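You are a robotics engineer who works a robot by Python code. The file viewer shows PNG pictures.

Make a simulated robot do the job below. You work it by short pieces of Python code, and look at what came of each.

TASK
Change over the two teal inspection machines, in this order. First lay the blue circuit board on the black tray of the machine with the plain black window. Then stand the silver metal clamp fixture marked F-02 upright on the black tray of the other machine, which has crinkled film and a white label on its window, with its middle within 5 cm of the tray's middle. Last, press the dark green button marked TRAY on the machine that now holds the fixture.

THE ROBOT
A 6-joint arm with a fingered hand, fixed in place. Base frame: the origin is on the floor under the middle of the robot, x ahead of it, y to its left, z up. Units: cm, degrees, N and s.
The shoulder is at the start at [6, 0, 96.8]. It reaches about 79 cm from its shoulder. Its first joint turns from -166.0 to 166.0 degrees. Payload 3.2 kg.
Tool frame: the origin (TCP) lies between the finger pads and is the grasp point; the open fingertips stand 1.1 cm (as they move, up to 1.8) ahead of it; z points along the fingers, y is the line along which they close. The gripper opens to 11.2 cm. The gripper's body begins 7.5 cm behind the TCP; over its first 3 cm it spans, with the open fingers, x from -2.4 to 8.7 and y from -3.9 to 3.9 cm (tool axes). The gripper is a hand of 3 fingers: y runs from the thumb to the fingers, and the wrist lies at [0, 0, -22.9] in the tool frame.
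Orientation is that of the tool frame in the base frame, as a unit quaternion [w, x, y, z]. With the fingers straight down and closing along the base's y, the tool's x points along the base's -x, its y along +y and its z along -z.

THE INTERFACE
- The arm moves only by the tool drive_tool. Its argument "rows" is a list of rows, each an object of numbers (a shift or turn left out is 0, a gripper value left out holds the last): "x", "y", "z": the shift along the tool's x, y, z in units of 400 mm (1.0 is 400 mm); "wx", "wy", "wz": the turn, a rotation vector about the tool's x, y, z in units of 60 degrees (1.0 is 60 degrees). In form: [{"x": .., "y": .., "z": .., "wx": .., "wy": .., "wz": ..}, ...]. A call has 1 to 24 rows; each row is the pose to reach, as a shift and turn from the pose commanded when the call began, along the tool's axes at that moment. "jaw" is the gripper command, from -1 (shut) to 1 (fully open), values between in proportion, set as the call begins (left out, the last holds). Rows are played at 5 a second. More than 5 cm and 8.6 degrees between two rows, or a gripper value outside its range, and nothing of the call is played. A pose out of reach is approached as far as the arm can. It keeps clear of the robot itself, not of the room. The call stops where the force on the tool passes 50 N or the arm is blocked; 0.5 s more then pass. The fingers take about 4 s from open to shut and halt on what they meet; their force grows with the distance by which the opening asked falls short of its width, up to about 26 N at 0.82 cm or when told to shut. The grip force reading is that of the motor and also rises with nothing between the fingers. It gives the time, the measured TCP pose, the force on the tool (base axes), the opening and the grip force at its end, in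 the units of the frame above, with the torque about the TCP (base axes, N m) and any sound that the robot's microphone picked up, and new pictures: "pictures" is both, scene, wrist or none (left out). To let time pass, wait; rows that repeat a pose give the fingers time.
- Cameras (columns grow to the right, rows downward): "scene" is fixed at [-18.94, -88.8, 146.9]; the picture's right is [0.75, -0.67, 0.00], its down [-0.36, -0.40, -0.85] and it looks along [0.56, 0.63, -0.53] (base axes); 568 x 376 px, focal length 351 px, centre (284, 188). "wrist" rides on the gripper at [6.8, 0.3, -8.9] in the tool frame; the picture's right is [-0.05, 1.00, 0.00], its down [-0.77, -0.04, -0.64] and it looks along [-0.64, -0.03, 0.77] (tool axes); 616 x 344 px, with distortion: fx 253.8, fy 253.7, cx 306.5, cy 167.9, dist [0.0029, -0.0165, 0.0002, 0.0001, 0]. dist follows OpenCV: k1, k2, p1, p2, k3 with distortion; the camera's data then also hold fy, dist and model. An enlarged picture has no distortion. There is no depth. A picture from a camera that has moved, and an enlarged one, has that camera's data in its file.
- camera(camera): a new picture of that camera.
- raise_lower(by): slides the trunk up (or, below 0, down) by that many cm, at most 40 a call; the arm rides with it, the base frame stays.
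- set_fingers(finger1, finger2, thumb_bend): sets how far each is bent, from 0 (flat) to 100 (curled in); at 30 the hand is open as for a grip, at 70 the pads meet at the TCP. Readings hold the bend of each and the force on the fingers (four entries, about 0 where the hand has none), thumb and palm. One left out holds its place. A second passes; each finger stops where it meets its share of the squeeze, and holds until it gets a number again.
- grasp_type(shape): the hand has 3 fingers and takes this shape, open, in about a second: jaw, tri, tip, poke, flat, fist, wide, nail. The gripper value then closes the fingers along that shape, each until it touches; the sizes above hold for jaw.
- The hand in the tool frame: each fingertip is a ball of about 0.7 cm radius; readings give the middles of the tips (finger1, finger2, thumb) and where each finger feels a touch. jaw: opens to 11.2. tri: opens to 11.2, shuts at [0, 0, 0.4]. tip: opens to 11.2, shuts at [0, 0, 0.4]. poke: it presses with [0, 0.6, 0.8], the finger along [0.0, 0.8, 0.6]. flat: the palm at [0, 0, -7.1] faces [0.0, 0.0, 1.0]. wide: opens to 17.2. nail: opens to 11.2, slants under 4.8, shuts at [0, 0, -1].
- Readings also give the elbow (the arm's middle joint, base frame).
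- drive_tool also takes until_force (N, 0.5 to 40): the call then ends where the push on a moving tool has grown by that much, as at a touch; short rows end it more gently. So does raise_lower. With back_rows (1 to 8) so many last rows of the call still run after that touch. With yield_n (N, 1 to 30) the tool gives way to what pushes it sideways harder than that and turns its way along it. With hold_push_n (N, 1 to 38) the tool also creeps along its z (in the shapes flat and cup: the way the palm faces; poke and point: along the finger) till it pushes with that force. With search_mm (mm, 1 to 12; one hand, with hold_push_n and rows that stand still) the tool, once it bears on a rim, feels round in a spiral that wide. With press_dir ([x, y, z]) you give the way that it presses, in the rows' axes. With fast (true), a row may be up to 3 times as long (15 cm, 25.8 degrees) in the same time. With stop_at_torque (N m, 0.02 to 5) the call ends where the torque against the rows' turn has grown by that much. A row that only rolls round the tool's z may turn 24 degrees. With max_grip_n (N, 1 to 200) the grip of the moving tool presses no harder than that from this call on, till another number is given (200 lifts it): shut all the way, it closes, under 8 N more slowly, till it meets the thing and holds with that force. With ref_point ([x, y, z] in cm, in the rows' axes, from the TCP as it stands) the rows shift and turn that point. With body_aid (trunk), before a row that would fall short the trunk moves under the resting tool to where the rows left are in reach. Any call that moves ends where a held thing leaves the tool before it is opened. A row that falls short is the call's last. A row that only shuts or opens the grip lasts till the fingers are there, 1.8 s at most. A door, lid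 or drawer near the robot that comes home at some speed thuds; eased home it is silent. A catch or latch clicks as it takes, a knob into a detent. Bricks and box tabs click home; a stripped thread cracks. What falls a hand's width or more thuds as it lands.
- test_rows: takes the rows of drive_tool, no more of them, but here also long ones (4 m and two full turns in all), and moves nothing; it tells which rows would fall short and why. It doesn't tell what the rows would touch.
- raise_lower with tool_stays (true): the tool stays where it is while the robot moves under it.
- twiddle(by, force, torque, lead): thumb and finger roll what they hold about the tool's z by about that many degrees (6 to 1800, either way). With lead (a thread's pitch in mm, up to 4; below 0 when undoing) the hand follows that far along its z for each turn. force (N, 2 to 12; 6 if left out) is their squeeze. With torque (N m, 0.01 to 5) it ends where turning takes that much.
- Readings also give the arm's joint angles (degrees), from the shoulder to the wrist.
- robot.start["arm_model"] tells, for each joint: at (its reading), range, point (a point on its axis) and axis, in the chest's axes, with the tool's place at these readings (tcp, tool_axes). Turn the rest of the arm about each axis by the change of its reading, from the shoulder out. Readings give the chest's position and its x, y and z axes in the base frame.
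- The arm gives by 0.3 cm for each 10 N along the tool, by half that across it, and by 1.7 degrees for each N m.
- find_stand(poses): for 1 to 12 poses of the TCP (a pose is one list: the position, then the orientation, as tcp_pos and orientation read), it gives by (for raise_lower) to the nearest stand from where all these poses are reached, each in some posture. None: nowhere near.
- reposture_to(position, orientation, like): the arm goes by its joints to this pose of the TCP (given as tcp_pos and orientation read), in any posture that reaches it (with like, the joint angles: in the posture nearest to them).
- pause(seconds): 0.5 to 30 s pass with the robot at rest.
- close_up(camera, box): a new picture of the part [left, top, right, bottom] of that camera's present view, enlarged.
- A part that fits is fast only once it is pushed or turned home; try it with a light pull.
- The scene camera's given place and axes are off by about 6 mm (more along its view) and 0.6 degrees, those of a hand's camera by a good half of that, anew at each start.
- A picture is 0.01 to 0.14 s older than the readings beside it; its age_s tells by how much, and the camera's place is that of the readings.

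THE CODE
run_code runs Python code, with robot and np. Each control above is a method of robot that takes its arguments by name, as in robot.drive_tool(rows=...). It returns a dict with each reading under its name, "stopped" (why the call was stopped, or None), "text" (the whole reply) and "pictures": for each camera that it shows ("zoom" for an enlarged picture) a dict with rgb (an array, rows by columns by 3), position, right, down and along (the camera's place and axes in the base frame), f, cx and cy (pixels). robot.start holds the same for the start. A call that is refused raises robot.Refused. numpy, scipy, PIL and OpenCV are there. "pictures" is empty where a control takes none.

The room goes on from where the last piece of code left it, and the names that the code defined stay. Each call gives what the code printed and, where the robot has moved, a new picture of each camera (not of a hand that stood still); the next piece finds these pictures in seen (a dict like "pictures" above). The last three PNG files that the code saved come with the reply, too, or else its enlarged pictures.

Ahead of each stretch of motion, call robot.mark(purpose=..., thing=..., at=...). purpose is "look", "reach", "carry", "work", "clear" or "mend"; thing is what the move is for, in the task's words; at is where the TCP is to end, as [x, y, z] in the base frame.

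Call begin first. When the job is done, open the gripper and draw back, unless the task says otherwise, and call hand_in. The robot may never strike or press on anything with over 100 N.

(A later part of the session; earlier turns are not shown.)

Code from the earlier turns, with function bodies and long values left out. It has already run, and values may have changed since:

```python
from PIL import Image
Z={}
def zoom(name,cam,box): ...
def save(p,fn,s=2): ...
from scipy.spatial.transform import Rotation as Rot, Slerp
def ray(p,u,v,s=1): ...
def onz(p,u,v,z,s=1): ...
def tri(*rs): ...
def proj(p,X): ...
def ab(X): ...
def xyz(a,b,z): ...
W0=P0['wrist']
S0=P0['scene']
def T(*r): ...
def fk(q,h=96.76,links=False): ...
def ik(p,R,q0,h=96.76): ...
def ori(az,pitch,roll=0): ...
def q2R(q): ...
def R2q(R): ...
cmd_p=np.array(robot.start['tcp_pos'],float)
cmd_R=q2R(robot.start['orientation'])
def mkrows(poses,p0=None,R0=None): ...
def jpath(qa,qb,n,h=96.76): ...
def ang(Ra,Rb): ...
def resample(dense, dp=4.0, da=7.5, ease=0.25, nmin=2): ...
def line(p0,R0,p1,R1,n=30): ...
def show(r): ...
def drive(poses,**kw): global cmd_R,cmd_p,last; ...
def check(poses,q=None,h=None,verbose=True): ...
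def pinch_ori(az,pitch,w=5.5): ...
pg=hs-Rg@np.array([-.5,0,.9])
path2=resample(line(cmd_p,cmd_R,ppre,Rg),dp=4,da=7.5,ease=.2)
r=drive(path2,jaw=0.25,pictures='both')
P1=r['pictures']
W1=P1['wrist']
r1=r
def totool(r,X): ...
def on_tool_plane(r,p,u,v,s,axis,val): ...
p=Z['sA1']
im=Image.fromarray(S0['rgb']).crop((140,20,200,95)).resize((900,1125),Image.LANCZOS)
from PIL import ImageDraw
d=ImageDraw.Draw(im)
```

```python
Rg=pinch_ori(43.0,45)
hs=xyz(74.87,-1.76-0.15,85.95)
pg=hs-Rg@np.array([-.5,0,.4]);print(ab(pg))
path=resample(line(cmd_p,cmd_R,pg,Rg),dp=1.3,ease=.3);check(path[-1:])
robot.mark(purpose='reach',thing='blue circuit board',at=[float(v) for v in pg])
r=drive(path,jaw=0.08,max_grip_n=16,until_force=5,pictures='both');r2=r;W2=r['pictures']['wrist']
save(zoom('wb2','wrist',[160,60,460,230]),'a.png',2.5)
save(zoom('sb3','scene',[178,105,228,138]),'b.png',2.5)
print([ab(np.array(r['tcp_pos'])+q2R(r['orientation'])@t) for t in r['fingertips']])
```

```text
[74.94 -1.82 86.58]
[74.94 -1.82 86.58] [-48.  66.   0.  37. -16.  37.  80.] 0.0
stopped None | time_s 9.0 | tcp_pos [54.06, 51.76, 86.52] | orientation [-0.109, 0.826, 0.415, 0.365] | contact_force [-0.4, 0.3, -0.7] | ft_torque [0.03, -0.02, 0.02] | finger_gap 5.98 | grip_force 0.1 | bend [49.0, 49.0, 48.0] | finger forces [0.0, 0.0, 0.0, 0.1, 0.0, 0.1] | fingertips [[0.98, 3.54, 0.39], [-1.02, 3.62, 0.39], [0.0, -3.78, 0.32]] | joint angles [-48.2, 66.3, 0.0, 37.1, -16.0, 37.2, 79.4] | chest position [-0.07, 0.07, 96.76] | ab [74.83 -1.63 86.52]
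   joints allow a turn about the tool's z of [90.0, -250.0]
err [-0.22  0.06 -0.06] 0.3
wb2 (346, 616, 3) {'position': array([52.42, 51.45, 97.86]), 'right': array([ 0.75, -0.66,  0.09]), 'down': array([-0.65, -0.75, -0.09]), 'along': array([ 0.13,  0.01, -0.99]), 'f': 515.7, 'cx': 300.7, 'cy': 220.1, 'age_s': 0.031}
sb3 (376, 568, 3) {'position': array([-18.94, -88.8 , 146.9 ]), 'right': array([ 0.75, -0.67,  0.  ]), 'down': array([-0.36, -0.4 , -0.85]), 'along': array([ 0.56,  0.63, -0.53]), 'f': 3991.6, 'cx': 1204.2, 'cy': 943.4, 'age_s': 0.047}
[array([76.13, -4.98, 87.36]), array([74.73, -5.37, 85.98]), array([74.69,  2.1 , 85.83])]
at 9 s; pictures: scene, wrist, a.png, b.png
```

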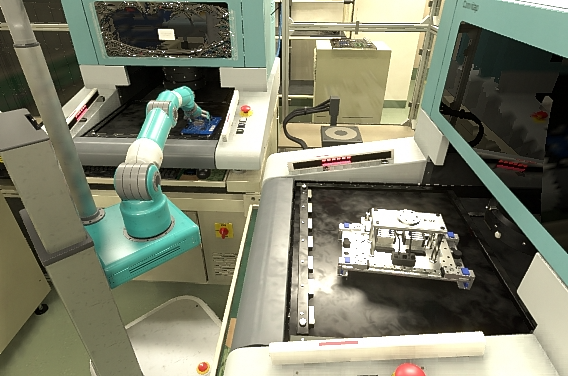

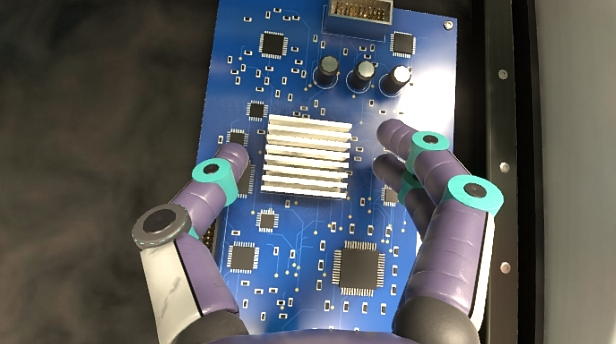

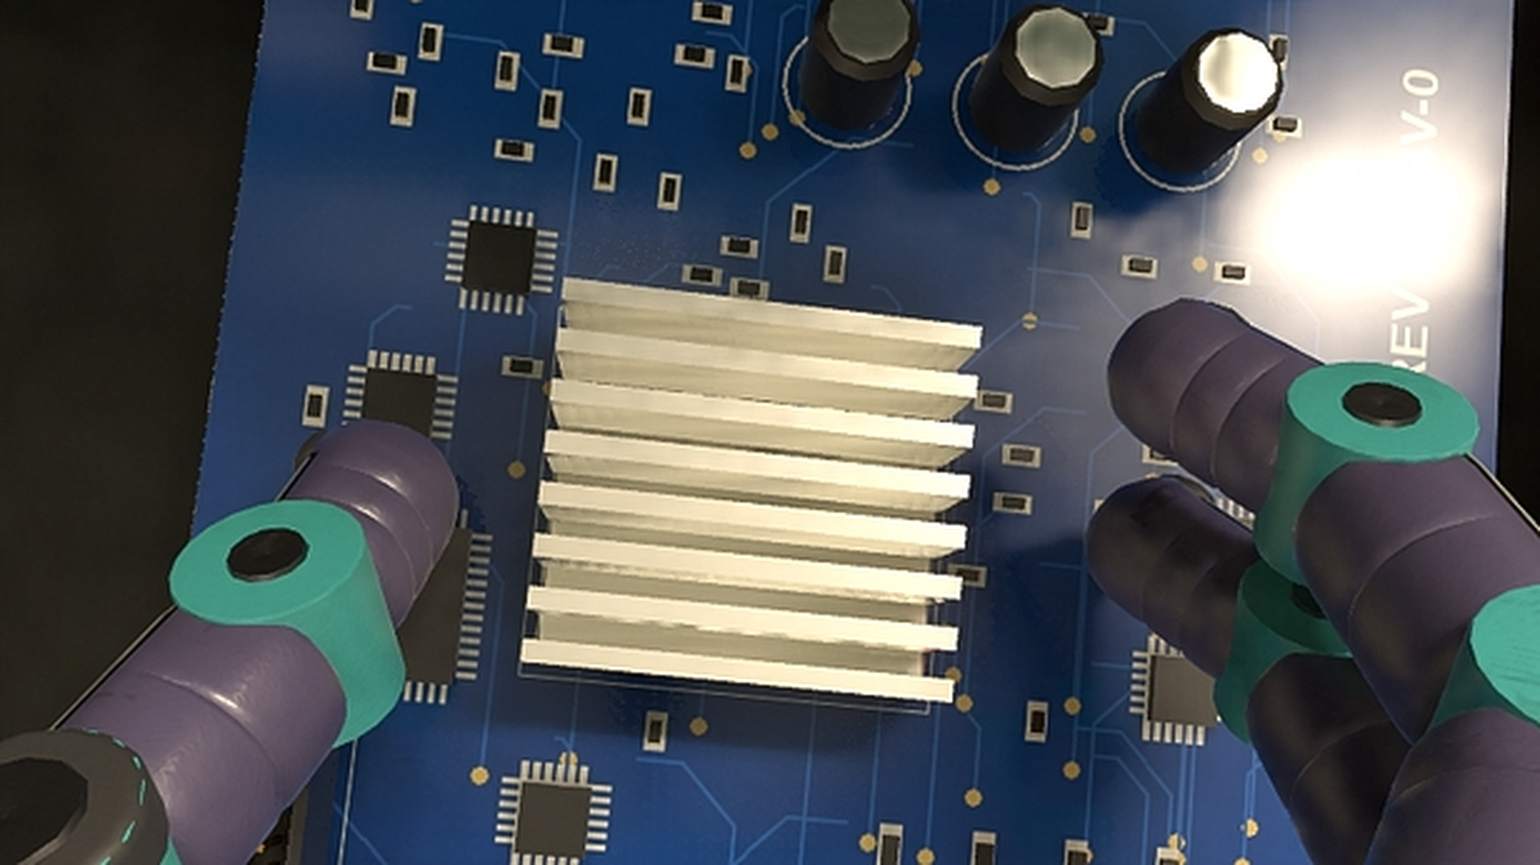

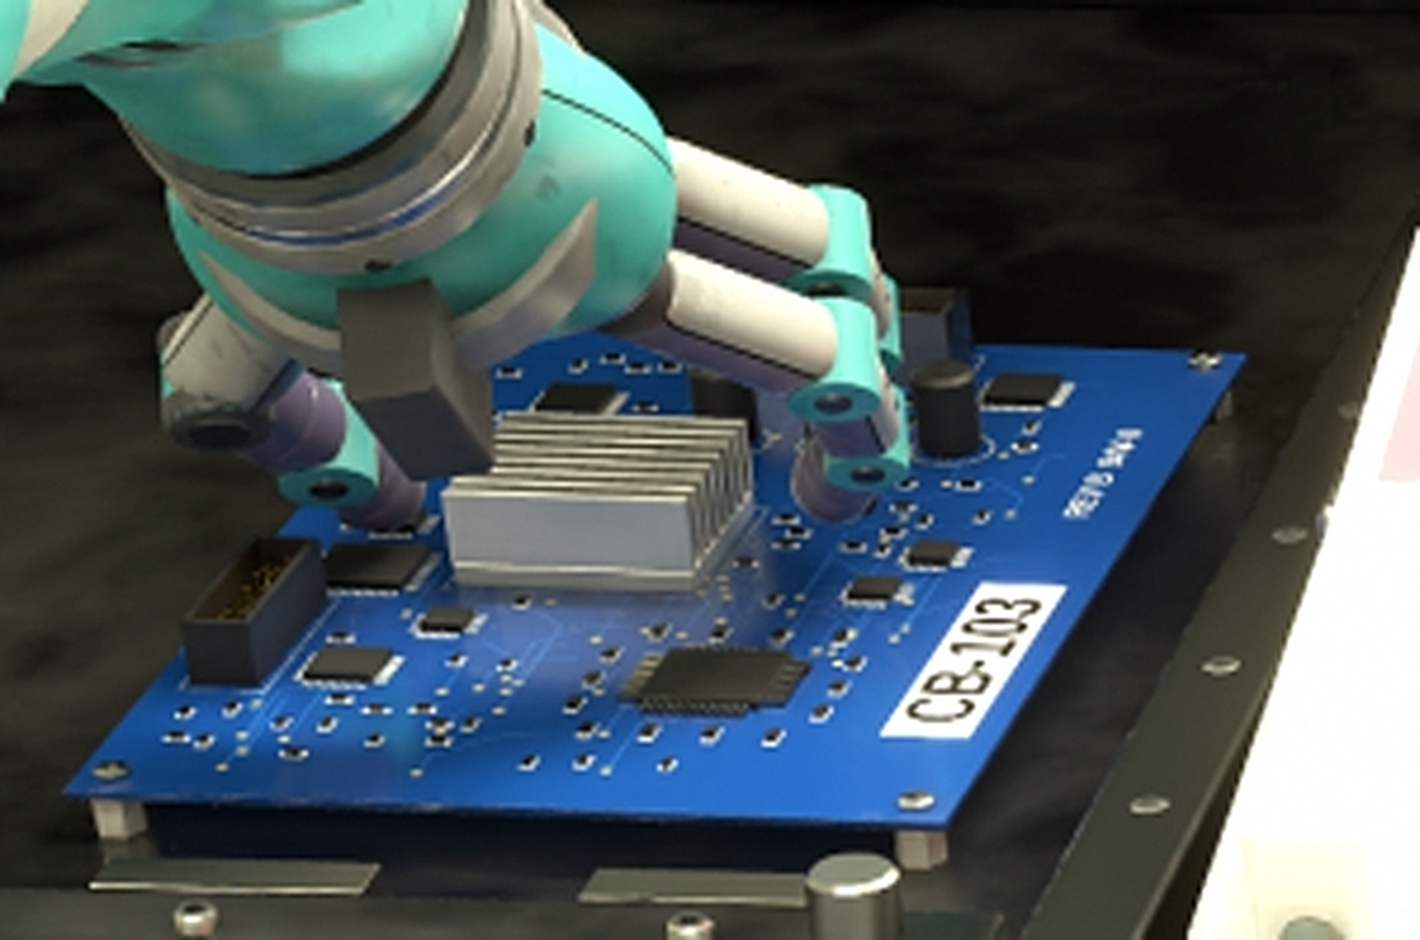

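```python
r=robot.set_fingers(finger2=66,thumb_bend=66);last=r;show(r)
print([ab(np.array(r['tcp_pos'])+q2R(r['orientation'])@t) for t in r['fingertips']])
save(zoom('wb3','wrist',[160,60,460,230]),'a.png',2)
save(zoom('sb4','scene',[178,105,228,138]),'b.png',2)
```

```text
stopped None | time_s 10.1 | tcp_pos [54.03, 51.78, 86.54] | orientation [-0.109, 0.826, 0.415, 0.366] | contact_force [-0.1, 1.1, 0.5] | ft_torque [-0.02, -0.02, -0.03] | finger_gap 4.2 | grip_force 6.8 | bend [49.0, 54.0, 64.0] | finger forces [0.0, 6.4, 0.1, 0.0, 6.8, 0.0] | fingertips [[0.98, 3.54, 0.39], [-1.03, 2.92, 0.74], [-0.03, -1.95, 0.51]] | joint angles [-48.2, 66.3, 0.0, 37.1, -16.1, 37.2, 79.5] | chest position [-0.08, 0.07, 96.77] | ab [74.82 -1.59 86.54]
   mean force [-0.15, 0.24, 0.06]
   touch [None, [-0.88, 2.53, 0.69], [-0.07, -1.43, 0.54]]
[array([76.12, -4.95, 87.38]), array([74.89, -4.65, 85.66]), array([74.97,  0.32, 85.92])]
wb3 (346, 616, 3) {'position': array([52.38, 51.48, 97.88]), 'right': array([ 0.75, -0.66,  0.09]), 'down': array([-0.65, -0.75, -0.09]), 'along': array([ 0.13,  0.01, -0.99]), 'f': 515.7, 'cx': 300.7, 'cy': 220.1, 'age_s': 0.049}
sb4 (376, 568, 3) {'position': array([-18.94, -88.8 , 146.9 ]), 'right': array([ 0.75, -0.67,  0.  ]), 'down': array([-0.36, -0.4 , -0.85]), 'along': array([ 0.56,  0.63, -0.53]), 'f': 3991.6, 'cx': 1204.2, 'cy': 943.4, 'age_s': 0.031}
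at 10 s; pictures: scene, wrist, a.png, b.png
```

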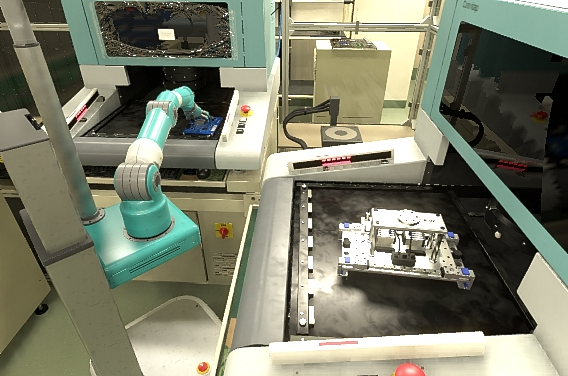

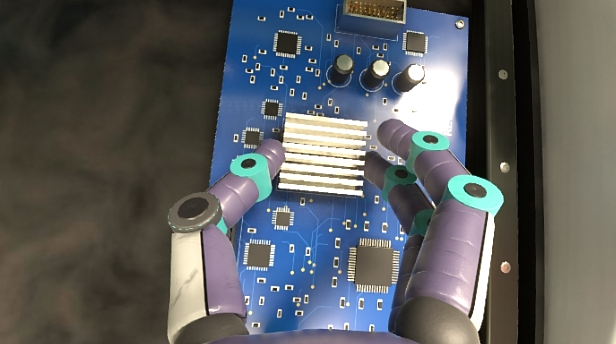

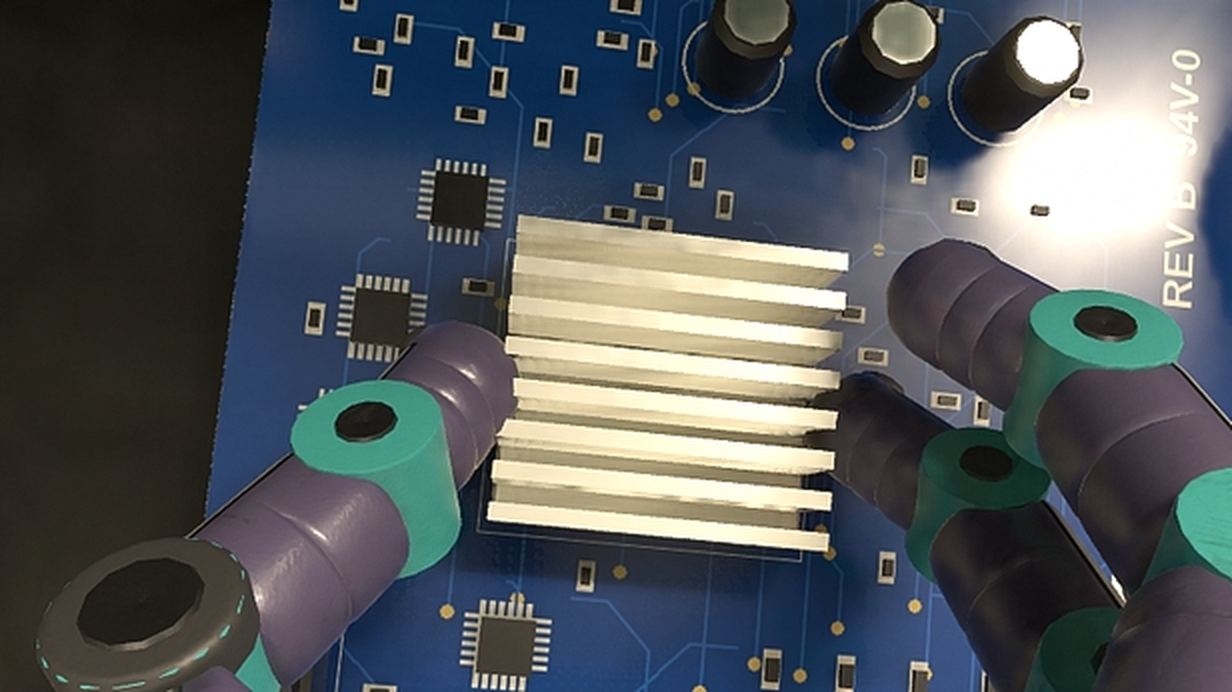

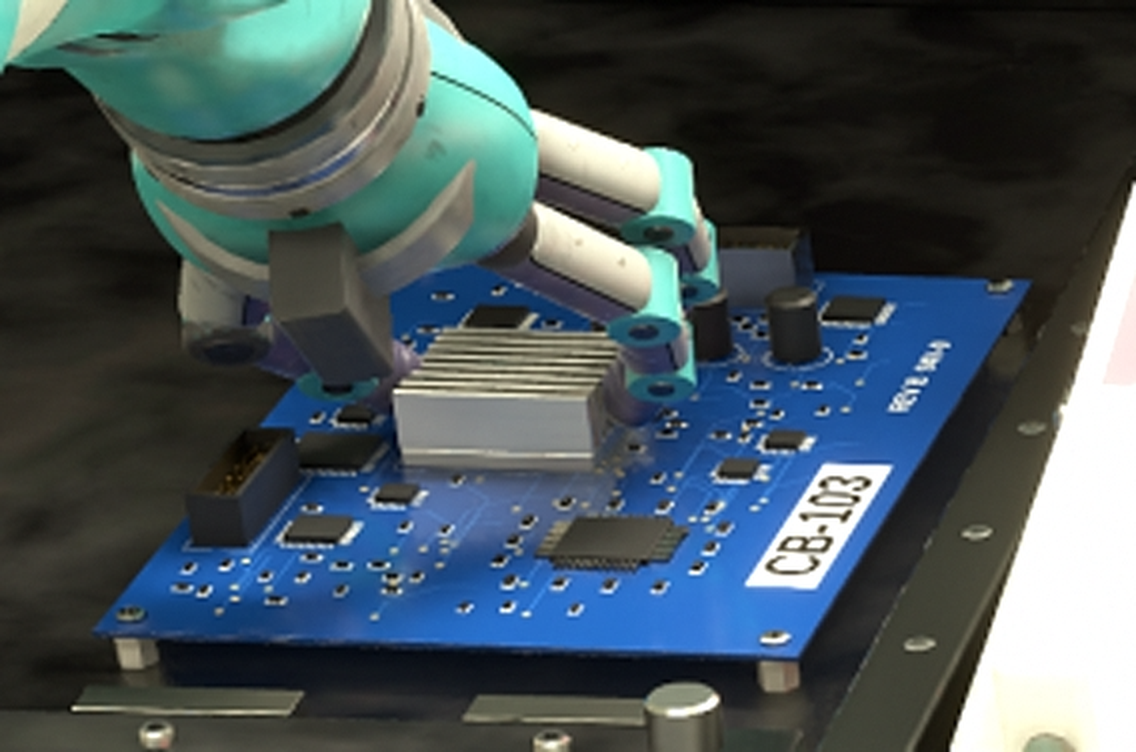

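```python
p_grasp=cmd_p.copy()
robot.mark(purpose='carry',thing='blue circuit board',at=[float(v) for v in xyz(11.5,-70,88)])
p1=cmd_p+xyz(-0.6,0.4,4)
r=drive(resample(line(cmd_p,cmd_R,p1,cmd_R),dp=1.0,ease=.3),max_grip_n=24,pictures='both')
save(zoom('wb4','wrist',[160,60,460,230]),'a.png',2)
save(zoom('sb5','scene',[173,97,233,137]),'b.png',2)
```

```text
stopped None | time_s 11.6 | tcp_pos [53.5, 51.55, 90.56] | orientation [-0.11, 0.826, 0.414, 0.365] | contact_force [0.2, -0.2, -1.6] | ft_torque [0.06, 0.01, 0.0] | finger_gap 4.2 | grip_force 6.4 | bend [49.0, 53.0, 64.0] | finger forces [0.0, 6.5, 0.1, 0.0, 6.6, 0.0] | fingertips [[0.98, 3.54, 0.39], [-1.03, 2.92, 0.74], [-0.03, -1.95, 0.51]] | joint angles [-48.6, 62.1, 0.0, 37.0, -17.1, 42.1, 77.9] | chest position [-0.06, 0.08, 96.76] | ab [74.28 -1.38 90.56]
   touch [None, [-1.0, 2.51, 0.72], [-0.07, -1.33, 0.58]]
   joints allow a turn about the tool's z of [90.0, -250.0]
err [-0.07 -0.01 -0.02] 0.37
wb4 (346, 616, 3) {'position': array([ 51.75,  51.22, 101.63]), 'right': array([ 0.75, -0.66,  0.09]), 'down': array([-0.65, -0.75, -0.09]), 'along': array([ 0.13,  0.01, -0.99]), 'f': 515.7, 'cx': 300.7, 'cy': 220.1, 'age_s': 0.021}
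sb5 (376, 568, 3) {'position': array([-18.94, -88.8 , 146.9 ]), 'right': array([ 0.75, -0.67,  0.  ]), 'down': array([-0.36, -0.4 , -0.85]), 'along': array([ 0.56,  0.63, -0.53]), 'f': 3302.9, 'cx': 1045.4, 'cy': 855.4, 'age_s': 0.037}
at 12 s; pictures: scene, wrist, a.png, b.png
```

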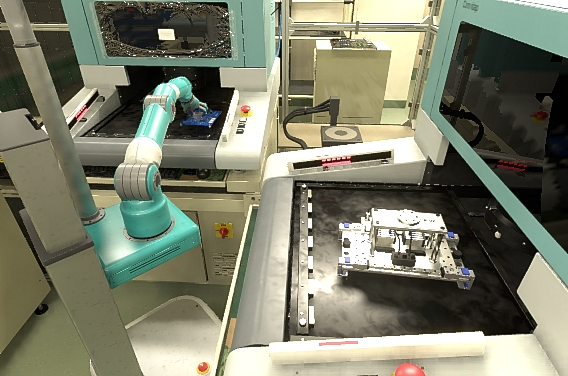

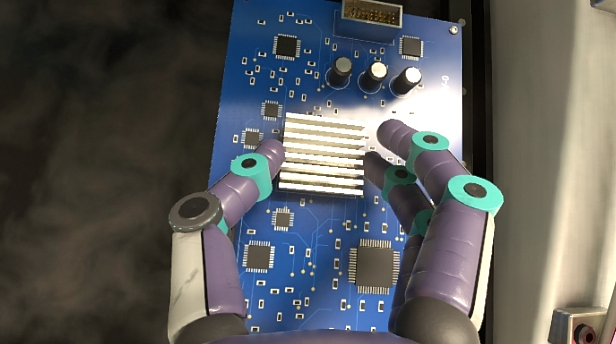

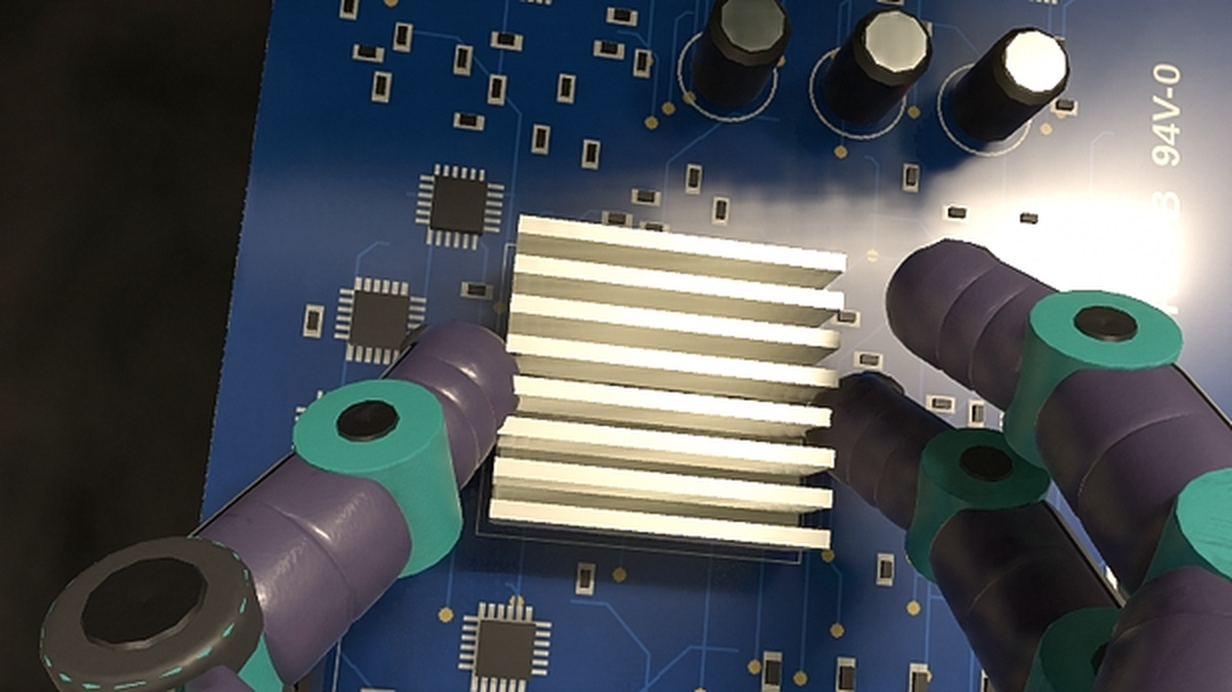

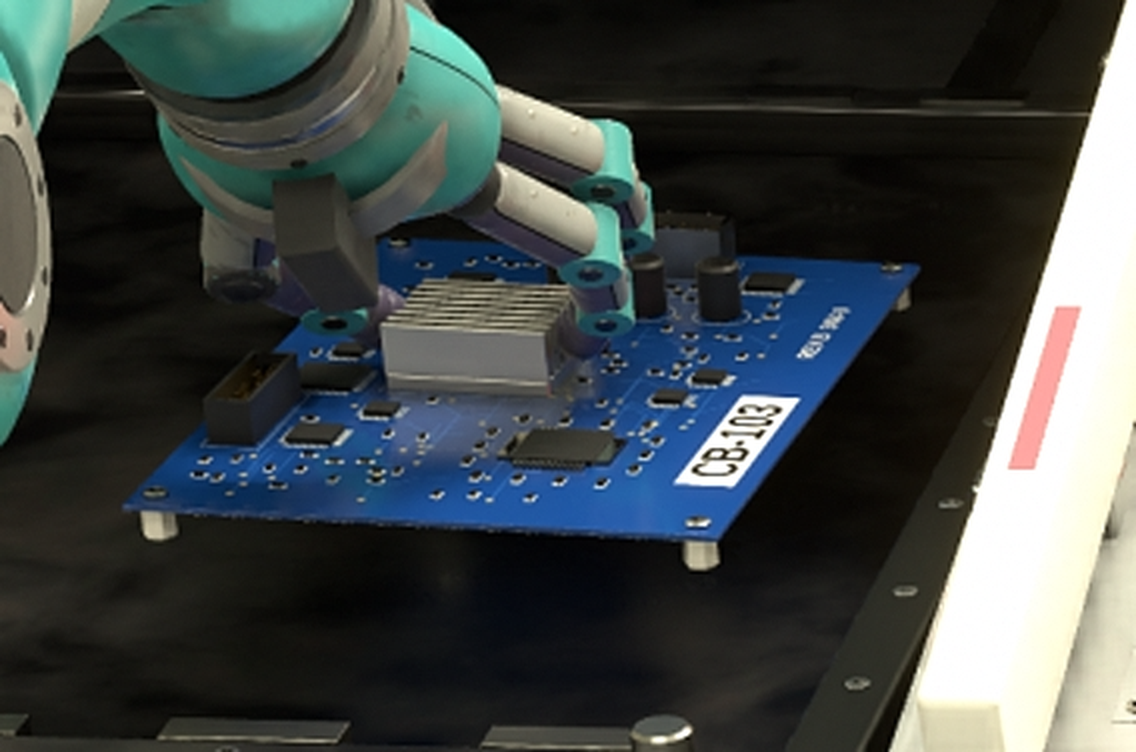

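```python
from scipy.interpolate import BSpline
def cyl(p): return np.array([np.degrees(np.arctan2(p[1],p[0]-6)),np.hypot(p[0]-6,p[1]),p[2]])
def uncyl(c): return np.array([6+c[1]*np.cos(np.radians(c[0])),c[1]*np.sin(np.radians(c[0])),c[2]])
def bspl(C,n=200,k=3):
    C=np.array(C,float);k=min(k,len(C)-1)
    t=np.r_[[0]*k,np.linspace(0,1,len(C)-k+1),[1]*k]
    return BSpline(t,C,k)(np.linspace(0,1,n+1))
Rz=lambda a:Rot.from_euler('z',a,degrees=True).as_matrix()
pB=xyz(13,-70,93.5)
c0=cyl(cmd_p);c1=cyl(pB);print(c0,c1)
C=[[*c0,0],[47.3,66,101,0],[40,62,105.5,-6],[20,61,105.5,-27],[-10,61,106,-59],[-32,62,106,-83],[c1[0],64,103,-88.5],[*c1,-88.5]]
dense=[(uncyl(c),Rz(c[3])@cmd_R) for c in bspl(C)]
path=resample(dense,dp=4.2,da=6,ease=.18);print(len(path));check(path)
print(robot.test_rows(rows=mkrows(path[1::2]))['text'])
```

```text
[47.3  70.15 90.58] [-37.41  66.34  93.5 ]
33
[74.21 -1.43 90.9 ] [-49.  61.   0.  38. -18.  42.  78.] 0.0
[73.82 -1.47 91.86] [-49.  59.   0.  40. -18.  42.  78.] 0.0
[73.17 -1.6  93.45] [-49.  56.   0.  42. -18.  42.  78.] 0.0
[72.23 -1.96 95.64] [-48.  53.   0.  45. -18.  44.  77.] 0.0
[70.99 -2.81 98.35] [-48.  48.   0.  48. -18.  45.  76.] 0.0
[ 69.45  -4.69 101.23] [-46.  43.   0.  51. -18.  48.  75.] 0.0
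[ 67.93  -7.82 103.33] [-43.  39.   0.  54. -18.  49.  74.] 0.0
[ 66.61 -11.54 104.41] [-40.  37.   0.  56. -18.  49.  74.] 0.0
[ 65.38 -15.4  104.99] [-36.  35.   0.  58. -18.  49.  74.] 0.0
[ 64.11 -19.28 105.3 ] [-32.  34.   0.  59. -18.  49.  74.] 0.0
[ 62.73 -23.13 105.46] [-28.  33.   0.  60. -18.  49.  74.] 0.0
[ 61.19 -26.92 105.53] [-25.  33.   0.  60. -18.  49.  75.] 0.0
[ 59.45 -30.63 105.57] [-21.  33.   0.  61. -19.  49.  75.] 0.0
[ 57.5  -34.23 105.61] [-17.  32.   0.  61. -19.  49.  76.] 0.0
[ 55.33 -37.7  105.66] [-13.  32.   0.  61. -19.  49.  76.] 0.0
[ 52.96 -41.03 105.71] [-10.  32.   0.  61. -20.  49.  77.] 0.0
[ 50.38 -44.21 105.76] [ -6.  32.   0.  61. -20.  49.  77.] 0.0
[ 47.61 -47.22 105.81] [ -2.  32.   0.  61. -21.  50.  77.] 0.0
[ 44.65 -50.06 105.86] [  2.  33.   0.  60. -21.  50.  78.] 0.0
[ 41.53 -52.7  105.9 ] [  5.  33.   0.  60. -22.  50.  78.] 0.0
[ 38.25 -55.15 105.94] [  9.  33.   0.  59. -22.  51.  79.] 0.0
[ 34.83 -57.4  105.95] [ 13.  33.   0.  59. -22.  51.  79.] 0.0
[ 31.29 -59.46 105.93] [ 16.  34.   0.  58. -23.  51.  80.] 0.0
[ 27.64 -61.32 105.83] [ 20.  34.   0.  57. -23.  52.  80.] 0.0
[ 23.92 -63.01 105.61] [ 24.  35.   0.  56. -24.  52.  80.] 0.0
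[ 20.17 -64.58 105.17] [ 28.  36.   0.  55. -24.  52.  81.] 0.0
[ 16.55 -66.13 104.08] [ 31.  38.   0.  54. -24.  51.  82.] 0.0
[ 14.15 -67.56 101.6 ] [ 33.  40.   0.  55. -24.  47.  84.] 0.0
[ 13.28 -68.56  98.8 ] [ 34.  43.   0.  57. -24.  42.  87.] 0.0
[ 13.02 -69.23  96.5 ] [ 35.  45.   0.  58. -24.  39.  89.] 0.0
[ 12.98 -69.67  94.84] [ 35.  47.   0.  58. -24.  36.  91.] 0.0
[ 12.99 -69.92  93.83] [ 35.  48.   0.  58. -24.  35.  92.] 0.0
[ 13.  -70.   93.5] [ 35.  48.   0.  58. -24.  35.  92.] 0.0
every row is in reach
fingertips at the last pose, as now bent (base frame): [[57.1, -43.5, 94.7], [56.4, -42.4, 93.0], [60.0, -38.8, 93.3]]
at 12 s; pictures: scene, wrist
```

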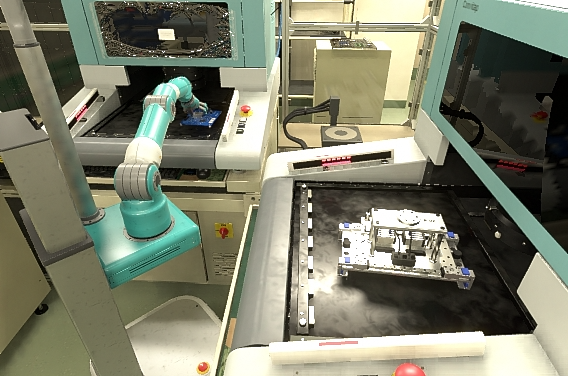

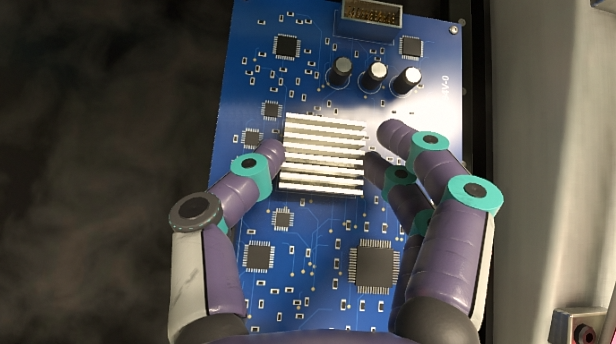

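```python
pB1=xyz(13.5,-67.5,101.5);c1=cyl(pB1)
C=[[*c0,0],[47.3,66,100,0],[40,61,104.5,-6],[20,59,104.5,-27],[-10,59,105,-59],[-30,62,106,-81],[*c1,-88.5]]
dense=[(uncyl(c),Rz(c[3])@cmd_R) for c in bspl(C)]
path=resample(dense,dp=4.9,da=7,ease=.18);print(len(path))
assert len(path)<=24
r=drive(path,pictures='both');r3=r;W3=r['pictures']['wrist']
save(W3,'a.png',3)
save(zoom('wf3','wrist',[440,20,616,300]),'b.png',3)
p=zoom('sA2','scene',[70,75,240,150]);im=(255*(p['rgb']/255.)**0.5).astype(np.uint8);Image.fromarray(im).resize((1704,1128),Image.LANCZOS).save('c.png')
```

```text
25
Traceback (most recent call last):
  File "code15", line 6, in <module>
    assert len(path)<=24
           ^^^^^^^^^^^^^
AssertionError
at 12 s; pictures: none, as the robot has not moved
```

```python
path=resample(dense,dp=4.97,da=7,ease=.16);print(len(path))
assert len(path)<=24
r=drive(path,pictures='both');r3=r;W3=r['pictures']['wrist']
save(W3,'a.png',3)
save(zoom('wf3','wrist',[440,20,616,300]),'b.png',3)
p=zoom('sA2','scene',[70,75,240,150]);im=(255*(p['rgb']/255.)**0.5).astype(np.uint8);Image.fromarray(im).resize((1704,1128),Image.LANCZOS).save('c.png')
```

```text
24
stopped None | time_s 16.9 | tcp_pos [57.11, -37.98, 101.72] | orientation [0.181, 0.88, -0.279, 0.339] | contact_force [-0.4, -0.1, -1.0] | ft_torque [0.0, -0.04, -0.01] | finger_gap 4.2 | grip_force 6.3 | bend [49.0, 53.0, 64.0] | finger forces [0.1, 6.5, 0.0, 0.0, 6.5, 0.0] | fingertips [[0.98, 3.54, 0.39], [-1.03, 2.92, 0.74], [-0.03, -1.95, 0.51]] | joint angles [33.6, 39.6, 0.0, 57.1, -25.5, 46.0, 86.6] | chest position [-0.07, 0.05, 96.76] | ab [ 13.53 -67.24 101.72]
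   touch [None, [-0.86, 2.47, 0.69], [-0.08, -1.41, 0.48]]
   joints allow a turn about the tool's z of [80.0, -260.0]
err [-0.17  0.2   0.22] 0.25
wf3 (346, 616, 3) {'position': array([ 56.63, -36.32, 112.7 ]), 'right': array([-0.64, -0.76,  0.1 ]), 'down': array([-0.77,  0.64, -0.09]), 'along': array([ 0.01, -0.13, -0.99]), 'f': 294.3, 'cx': 216.9, 'cy': 183.8, 'age_s': 0.024}
sA2 (376, 568, 3) {'position': array([-18.94, -88.8 , 146.9 ]), 'right': array([ 0.75, -0.67,  0.  ]), 'down': array([-0.36, -0.4 , -0.85]), 'along': array([ 0.56,  0.63, -0.53]), 'f': 1174.0, 'cx': 715.0, 'cy': 440.3, 'age_s': 0.04}
at 17 s; pictures: scene, wrist, a.png, b.png, c.png
```

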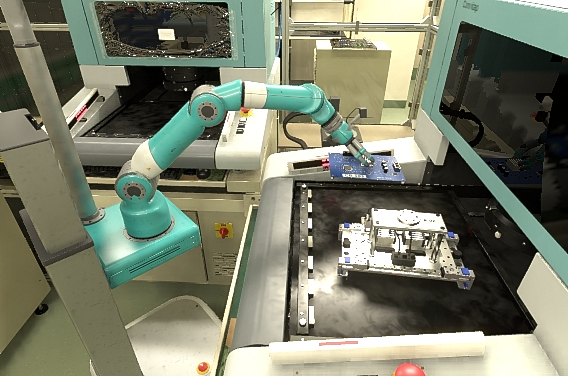

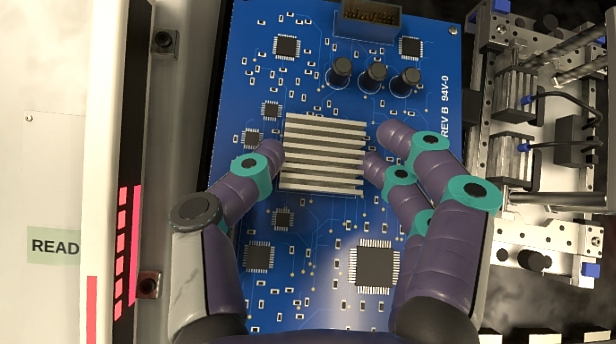

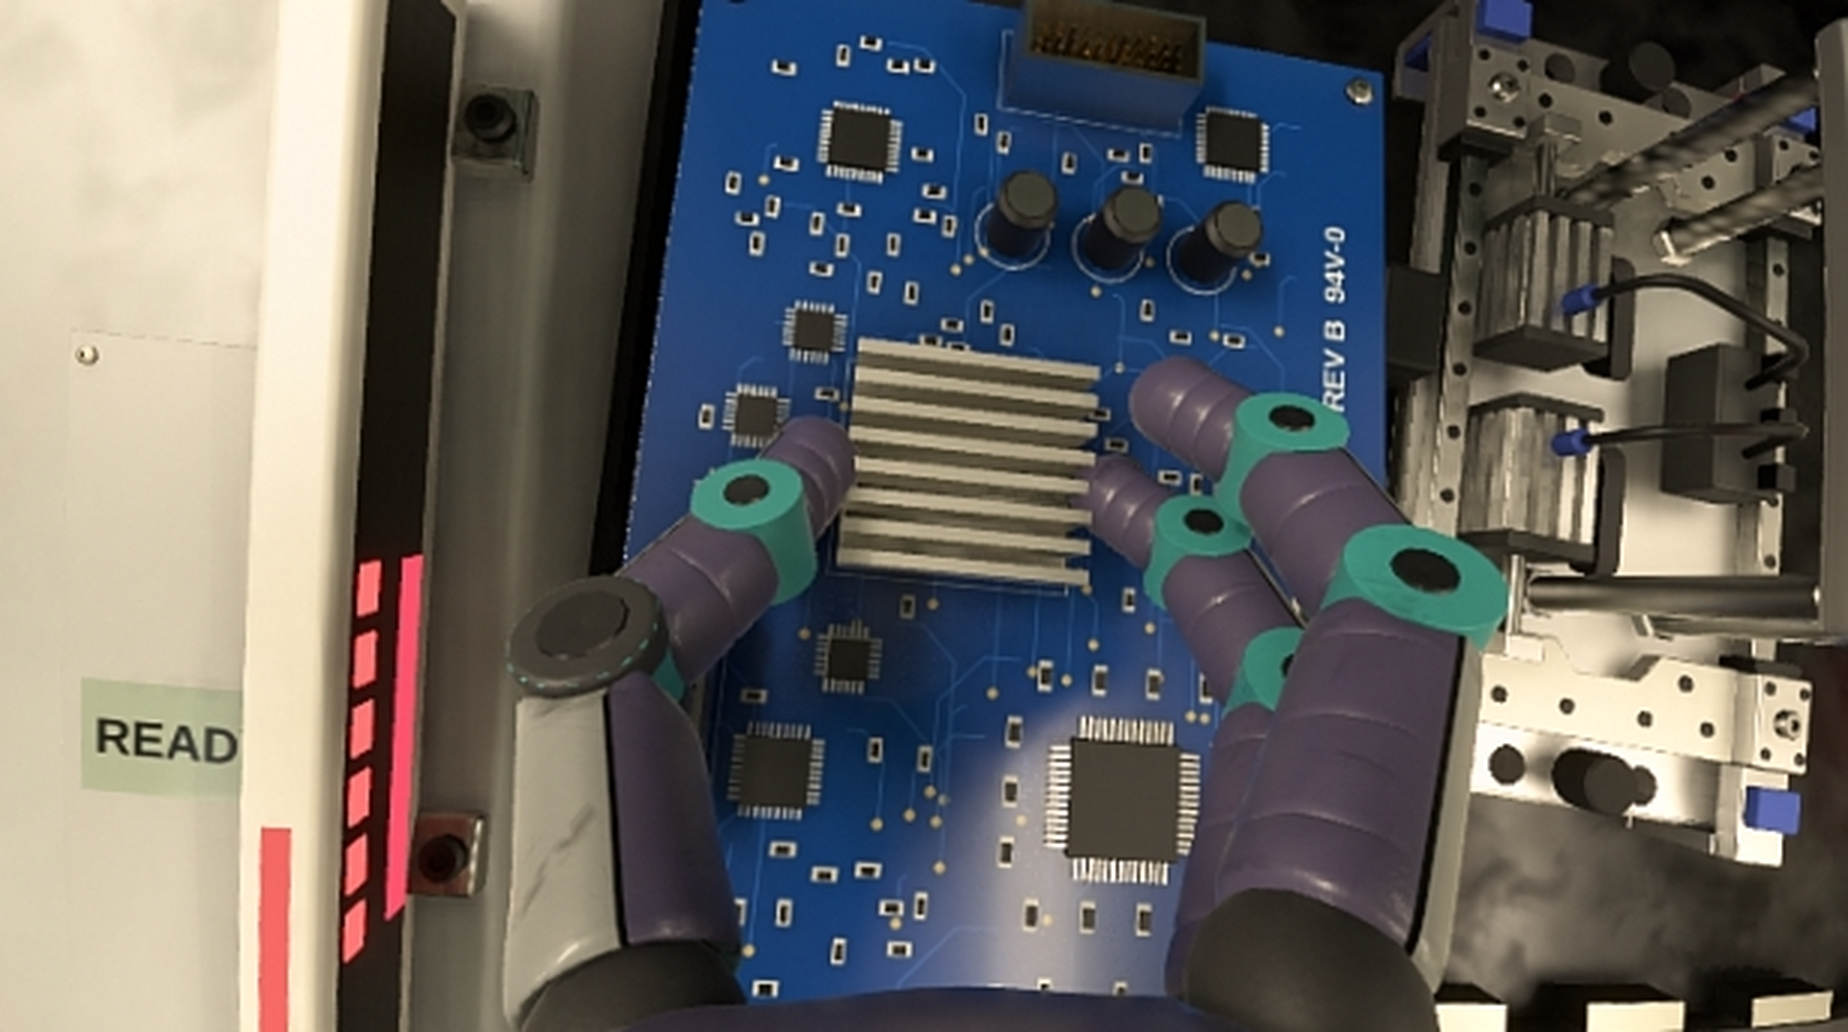

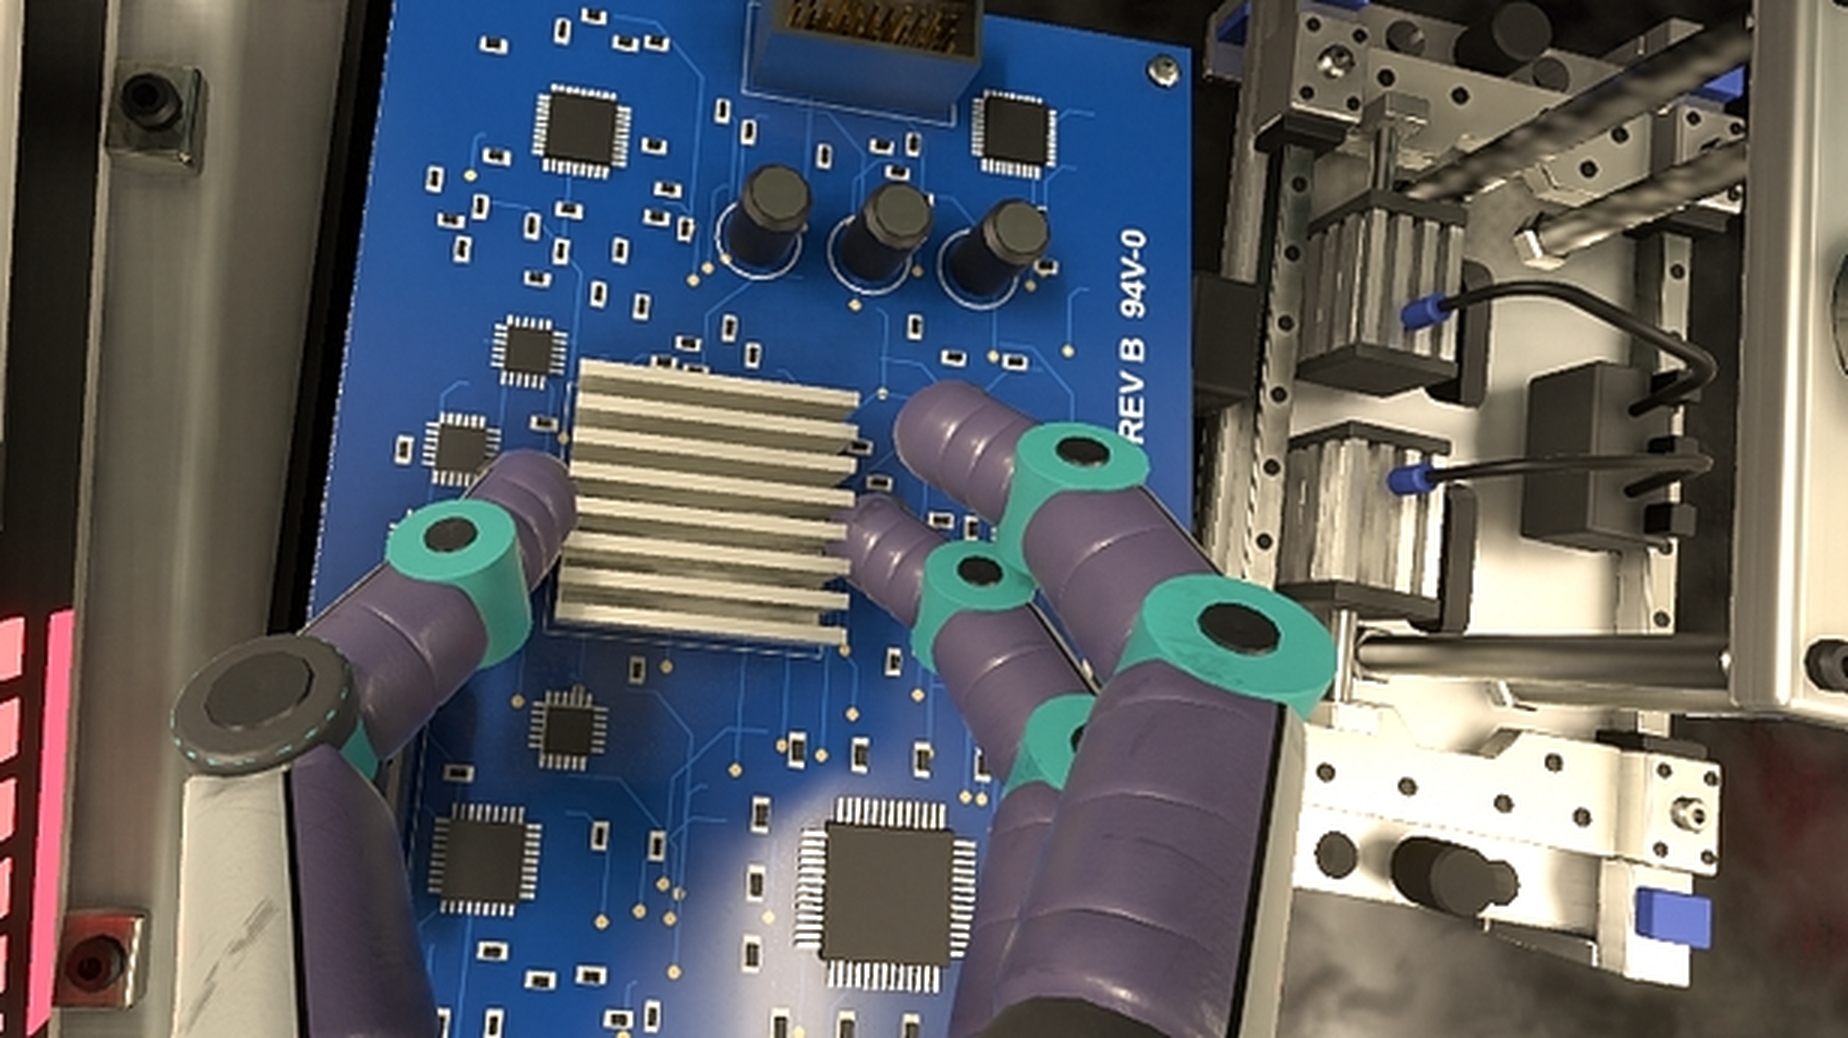

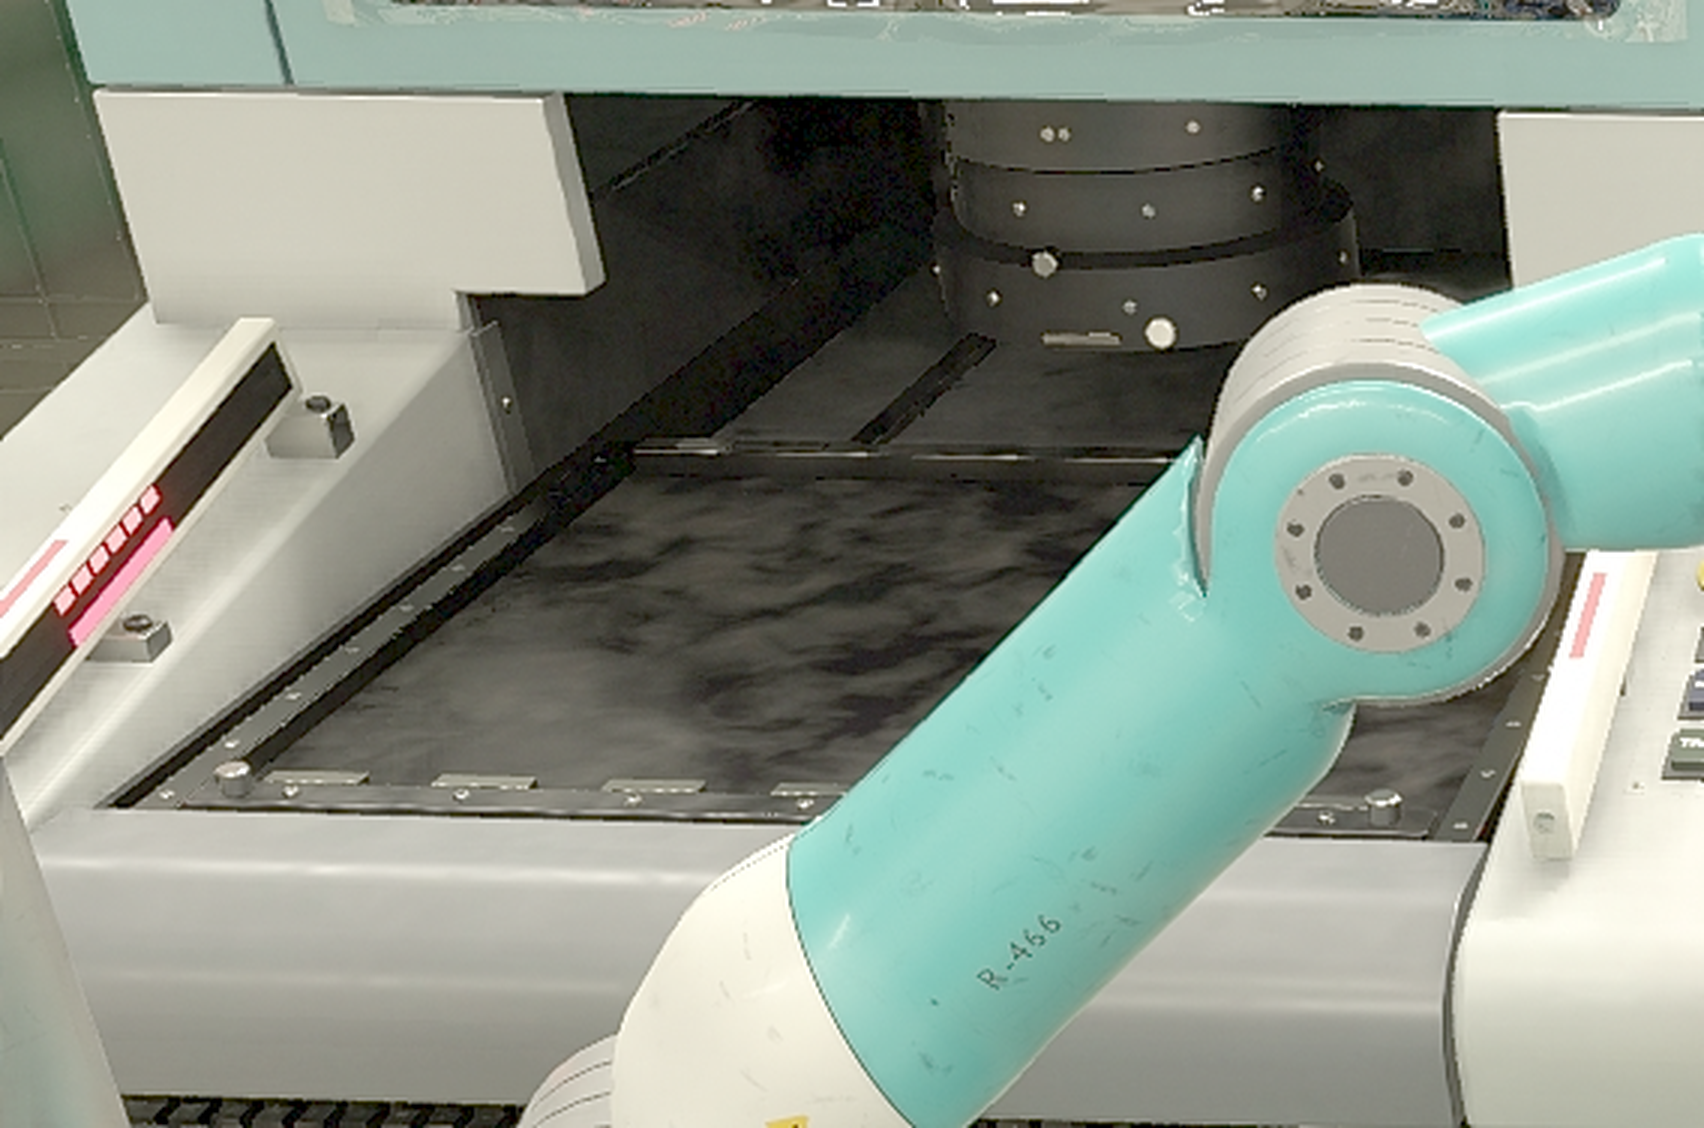

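```python
FP={'carriage screw NR':((1690,815),(245,477)),'blue NR':((1678,920),(156,473)),'knob near':((1461,882),(153,358)),'knob far':((1520,32),(909,430)),
'hole1':((1326,772),(215,299)),'hole2':((1407,787),(217,343)),'hole3':((1503,803),(219,399)),'hole4':((1582,817),(221,446)),'hole5':((1554,762),(262,431)),
'top screw NL':((1838,665),(351,131)),'fitting1':((1420,479),(449,279)),'fhole1':((1385,77),(811,354)),'fhole2':((1459,95),(827,401))}
for k,(w,s) in FP.items(): print(k,*T(ray(Z['wf3'],*w,3),ray(Z['sf'],*s,2)))
print('blue FL',*T(ray(W3,1508,14,3),ray(Z['sf'],863,303,2)))
print('bolt near',*T(ray(W3,440,859,3),ray(Z['sB'],339,77,2.5)))
print('bolt far',*T(ray(W3,486,116,3),ray(Z['sB'],601,48,2.5)))
print('red back',*T(ray(W3,275,828,3),ray(Z['sB'],364,21,2.5)))
print('red back ww',*T(ray(W3,275,828,3),ray(W0,160,702,3)))
for z in (85,86,87):
    print(z,[ab(onz(W3,u,v,z,3)) for u,v in ((1588,1003),(1685,1003),(1753,997),(1830,993))])
save(zoom('sB3','scene',[300,125,440,218]),'a.png',2.5)
```

```text
carriage screw NR [-16.77 -63.36  90.79] [0.01, 0.01]
blue NR [-16.55 -60.48  90.61] [0.0, 0.0]
knob near [-10.39 -61.03  90.29] [0.03, 0.03]
knob far [-12.72 -86.32  90.24] [0.12, 0.12]
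hole1 [ -6.66 -63.67  90.02] [0.03, 0.03]
hole2 [ -9.1  -63.44  90.  ] [0.01, 0.01]
hole3 [-12.05 -63.18  89.96] [0.03, 0.03]
hole4 [-14.46 -62.96  90.  ] [0.02, 0.02]
hole5 [-13.63 -64.44  89.99] [0.01, 0.01]
top screw NL [ -8.31 -67.08  98.93] [0.02, 0.02]
fitting1 [ -7.47 -71.63  91.97] [0.05, 0.05]
fhole1 [ -8.56 -84.45  89.94] [0.12, 0.12]
fhole2 [-11.01 -84.22  89.92] [0.11, 0.11]
blue FL [ -6.48 -86.81  90.68] [0.1, 0.1]
bolt near [ 23.77 -57.7   92.06] [0.16, 0.16]
bolt far [ 23.64 -75.68  95.08] [0.07, 0.07]
red back [ 25.54 -59.4   95.66] [0.24, 0.24]
red back ww [ 26.38 -59.44  94.92] [0.46, 0.46]
85 [array([-15.52, -51.66,  85.  ]), array([-20.1 , -51.56,  85.  ]), array([-23.6 , -51.66,  85.  ]), array([-28.08, -51.53,  85.  ])]
86 [array([-14.44, -52.17,  86.  ]), array([-18.86, -52.07,  86.  ]), array([-22.23, -52.17,  86.  ]), array([-26.55, -52.04,  86.  ])]
87 [array([-13.36, -52.67,  87.  ]), array([-17.61, -52.58,  87.  ]), array([-20.86, -52.67,  87.  ]), array([-25.01, -52.55,  87.  ])]
sB3 (376, 568, 3) {'position': array([-18.94, -88.8 , 146.9 ]), 'right': array([ 0.75, -0.67,  0.  ]), 'down': array([-0.36, -0.4 , -0.85]), 'along': array([ 0.56,  0.63, -0.53]), 'f': 1420.6, 'cx': -63.7, 'cy': 254.7, 'age_s': 0.04}
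at 17 s; pictures: a.png
```

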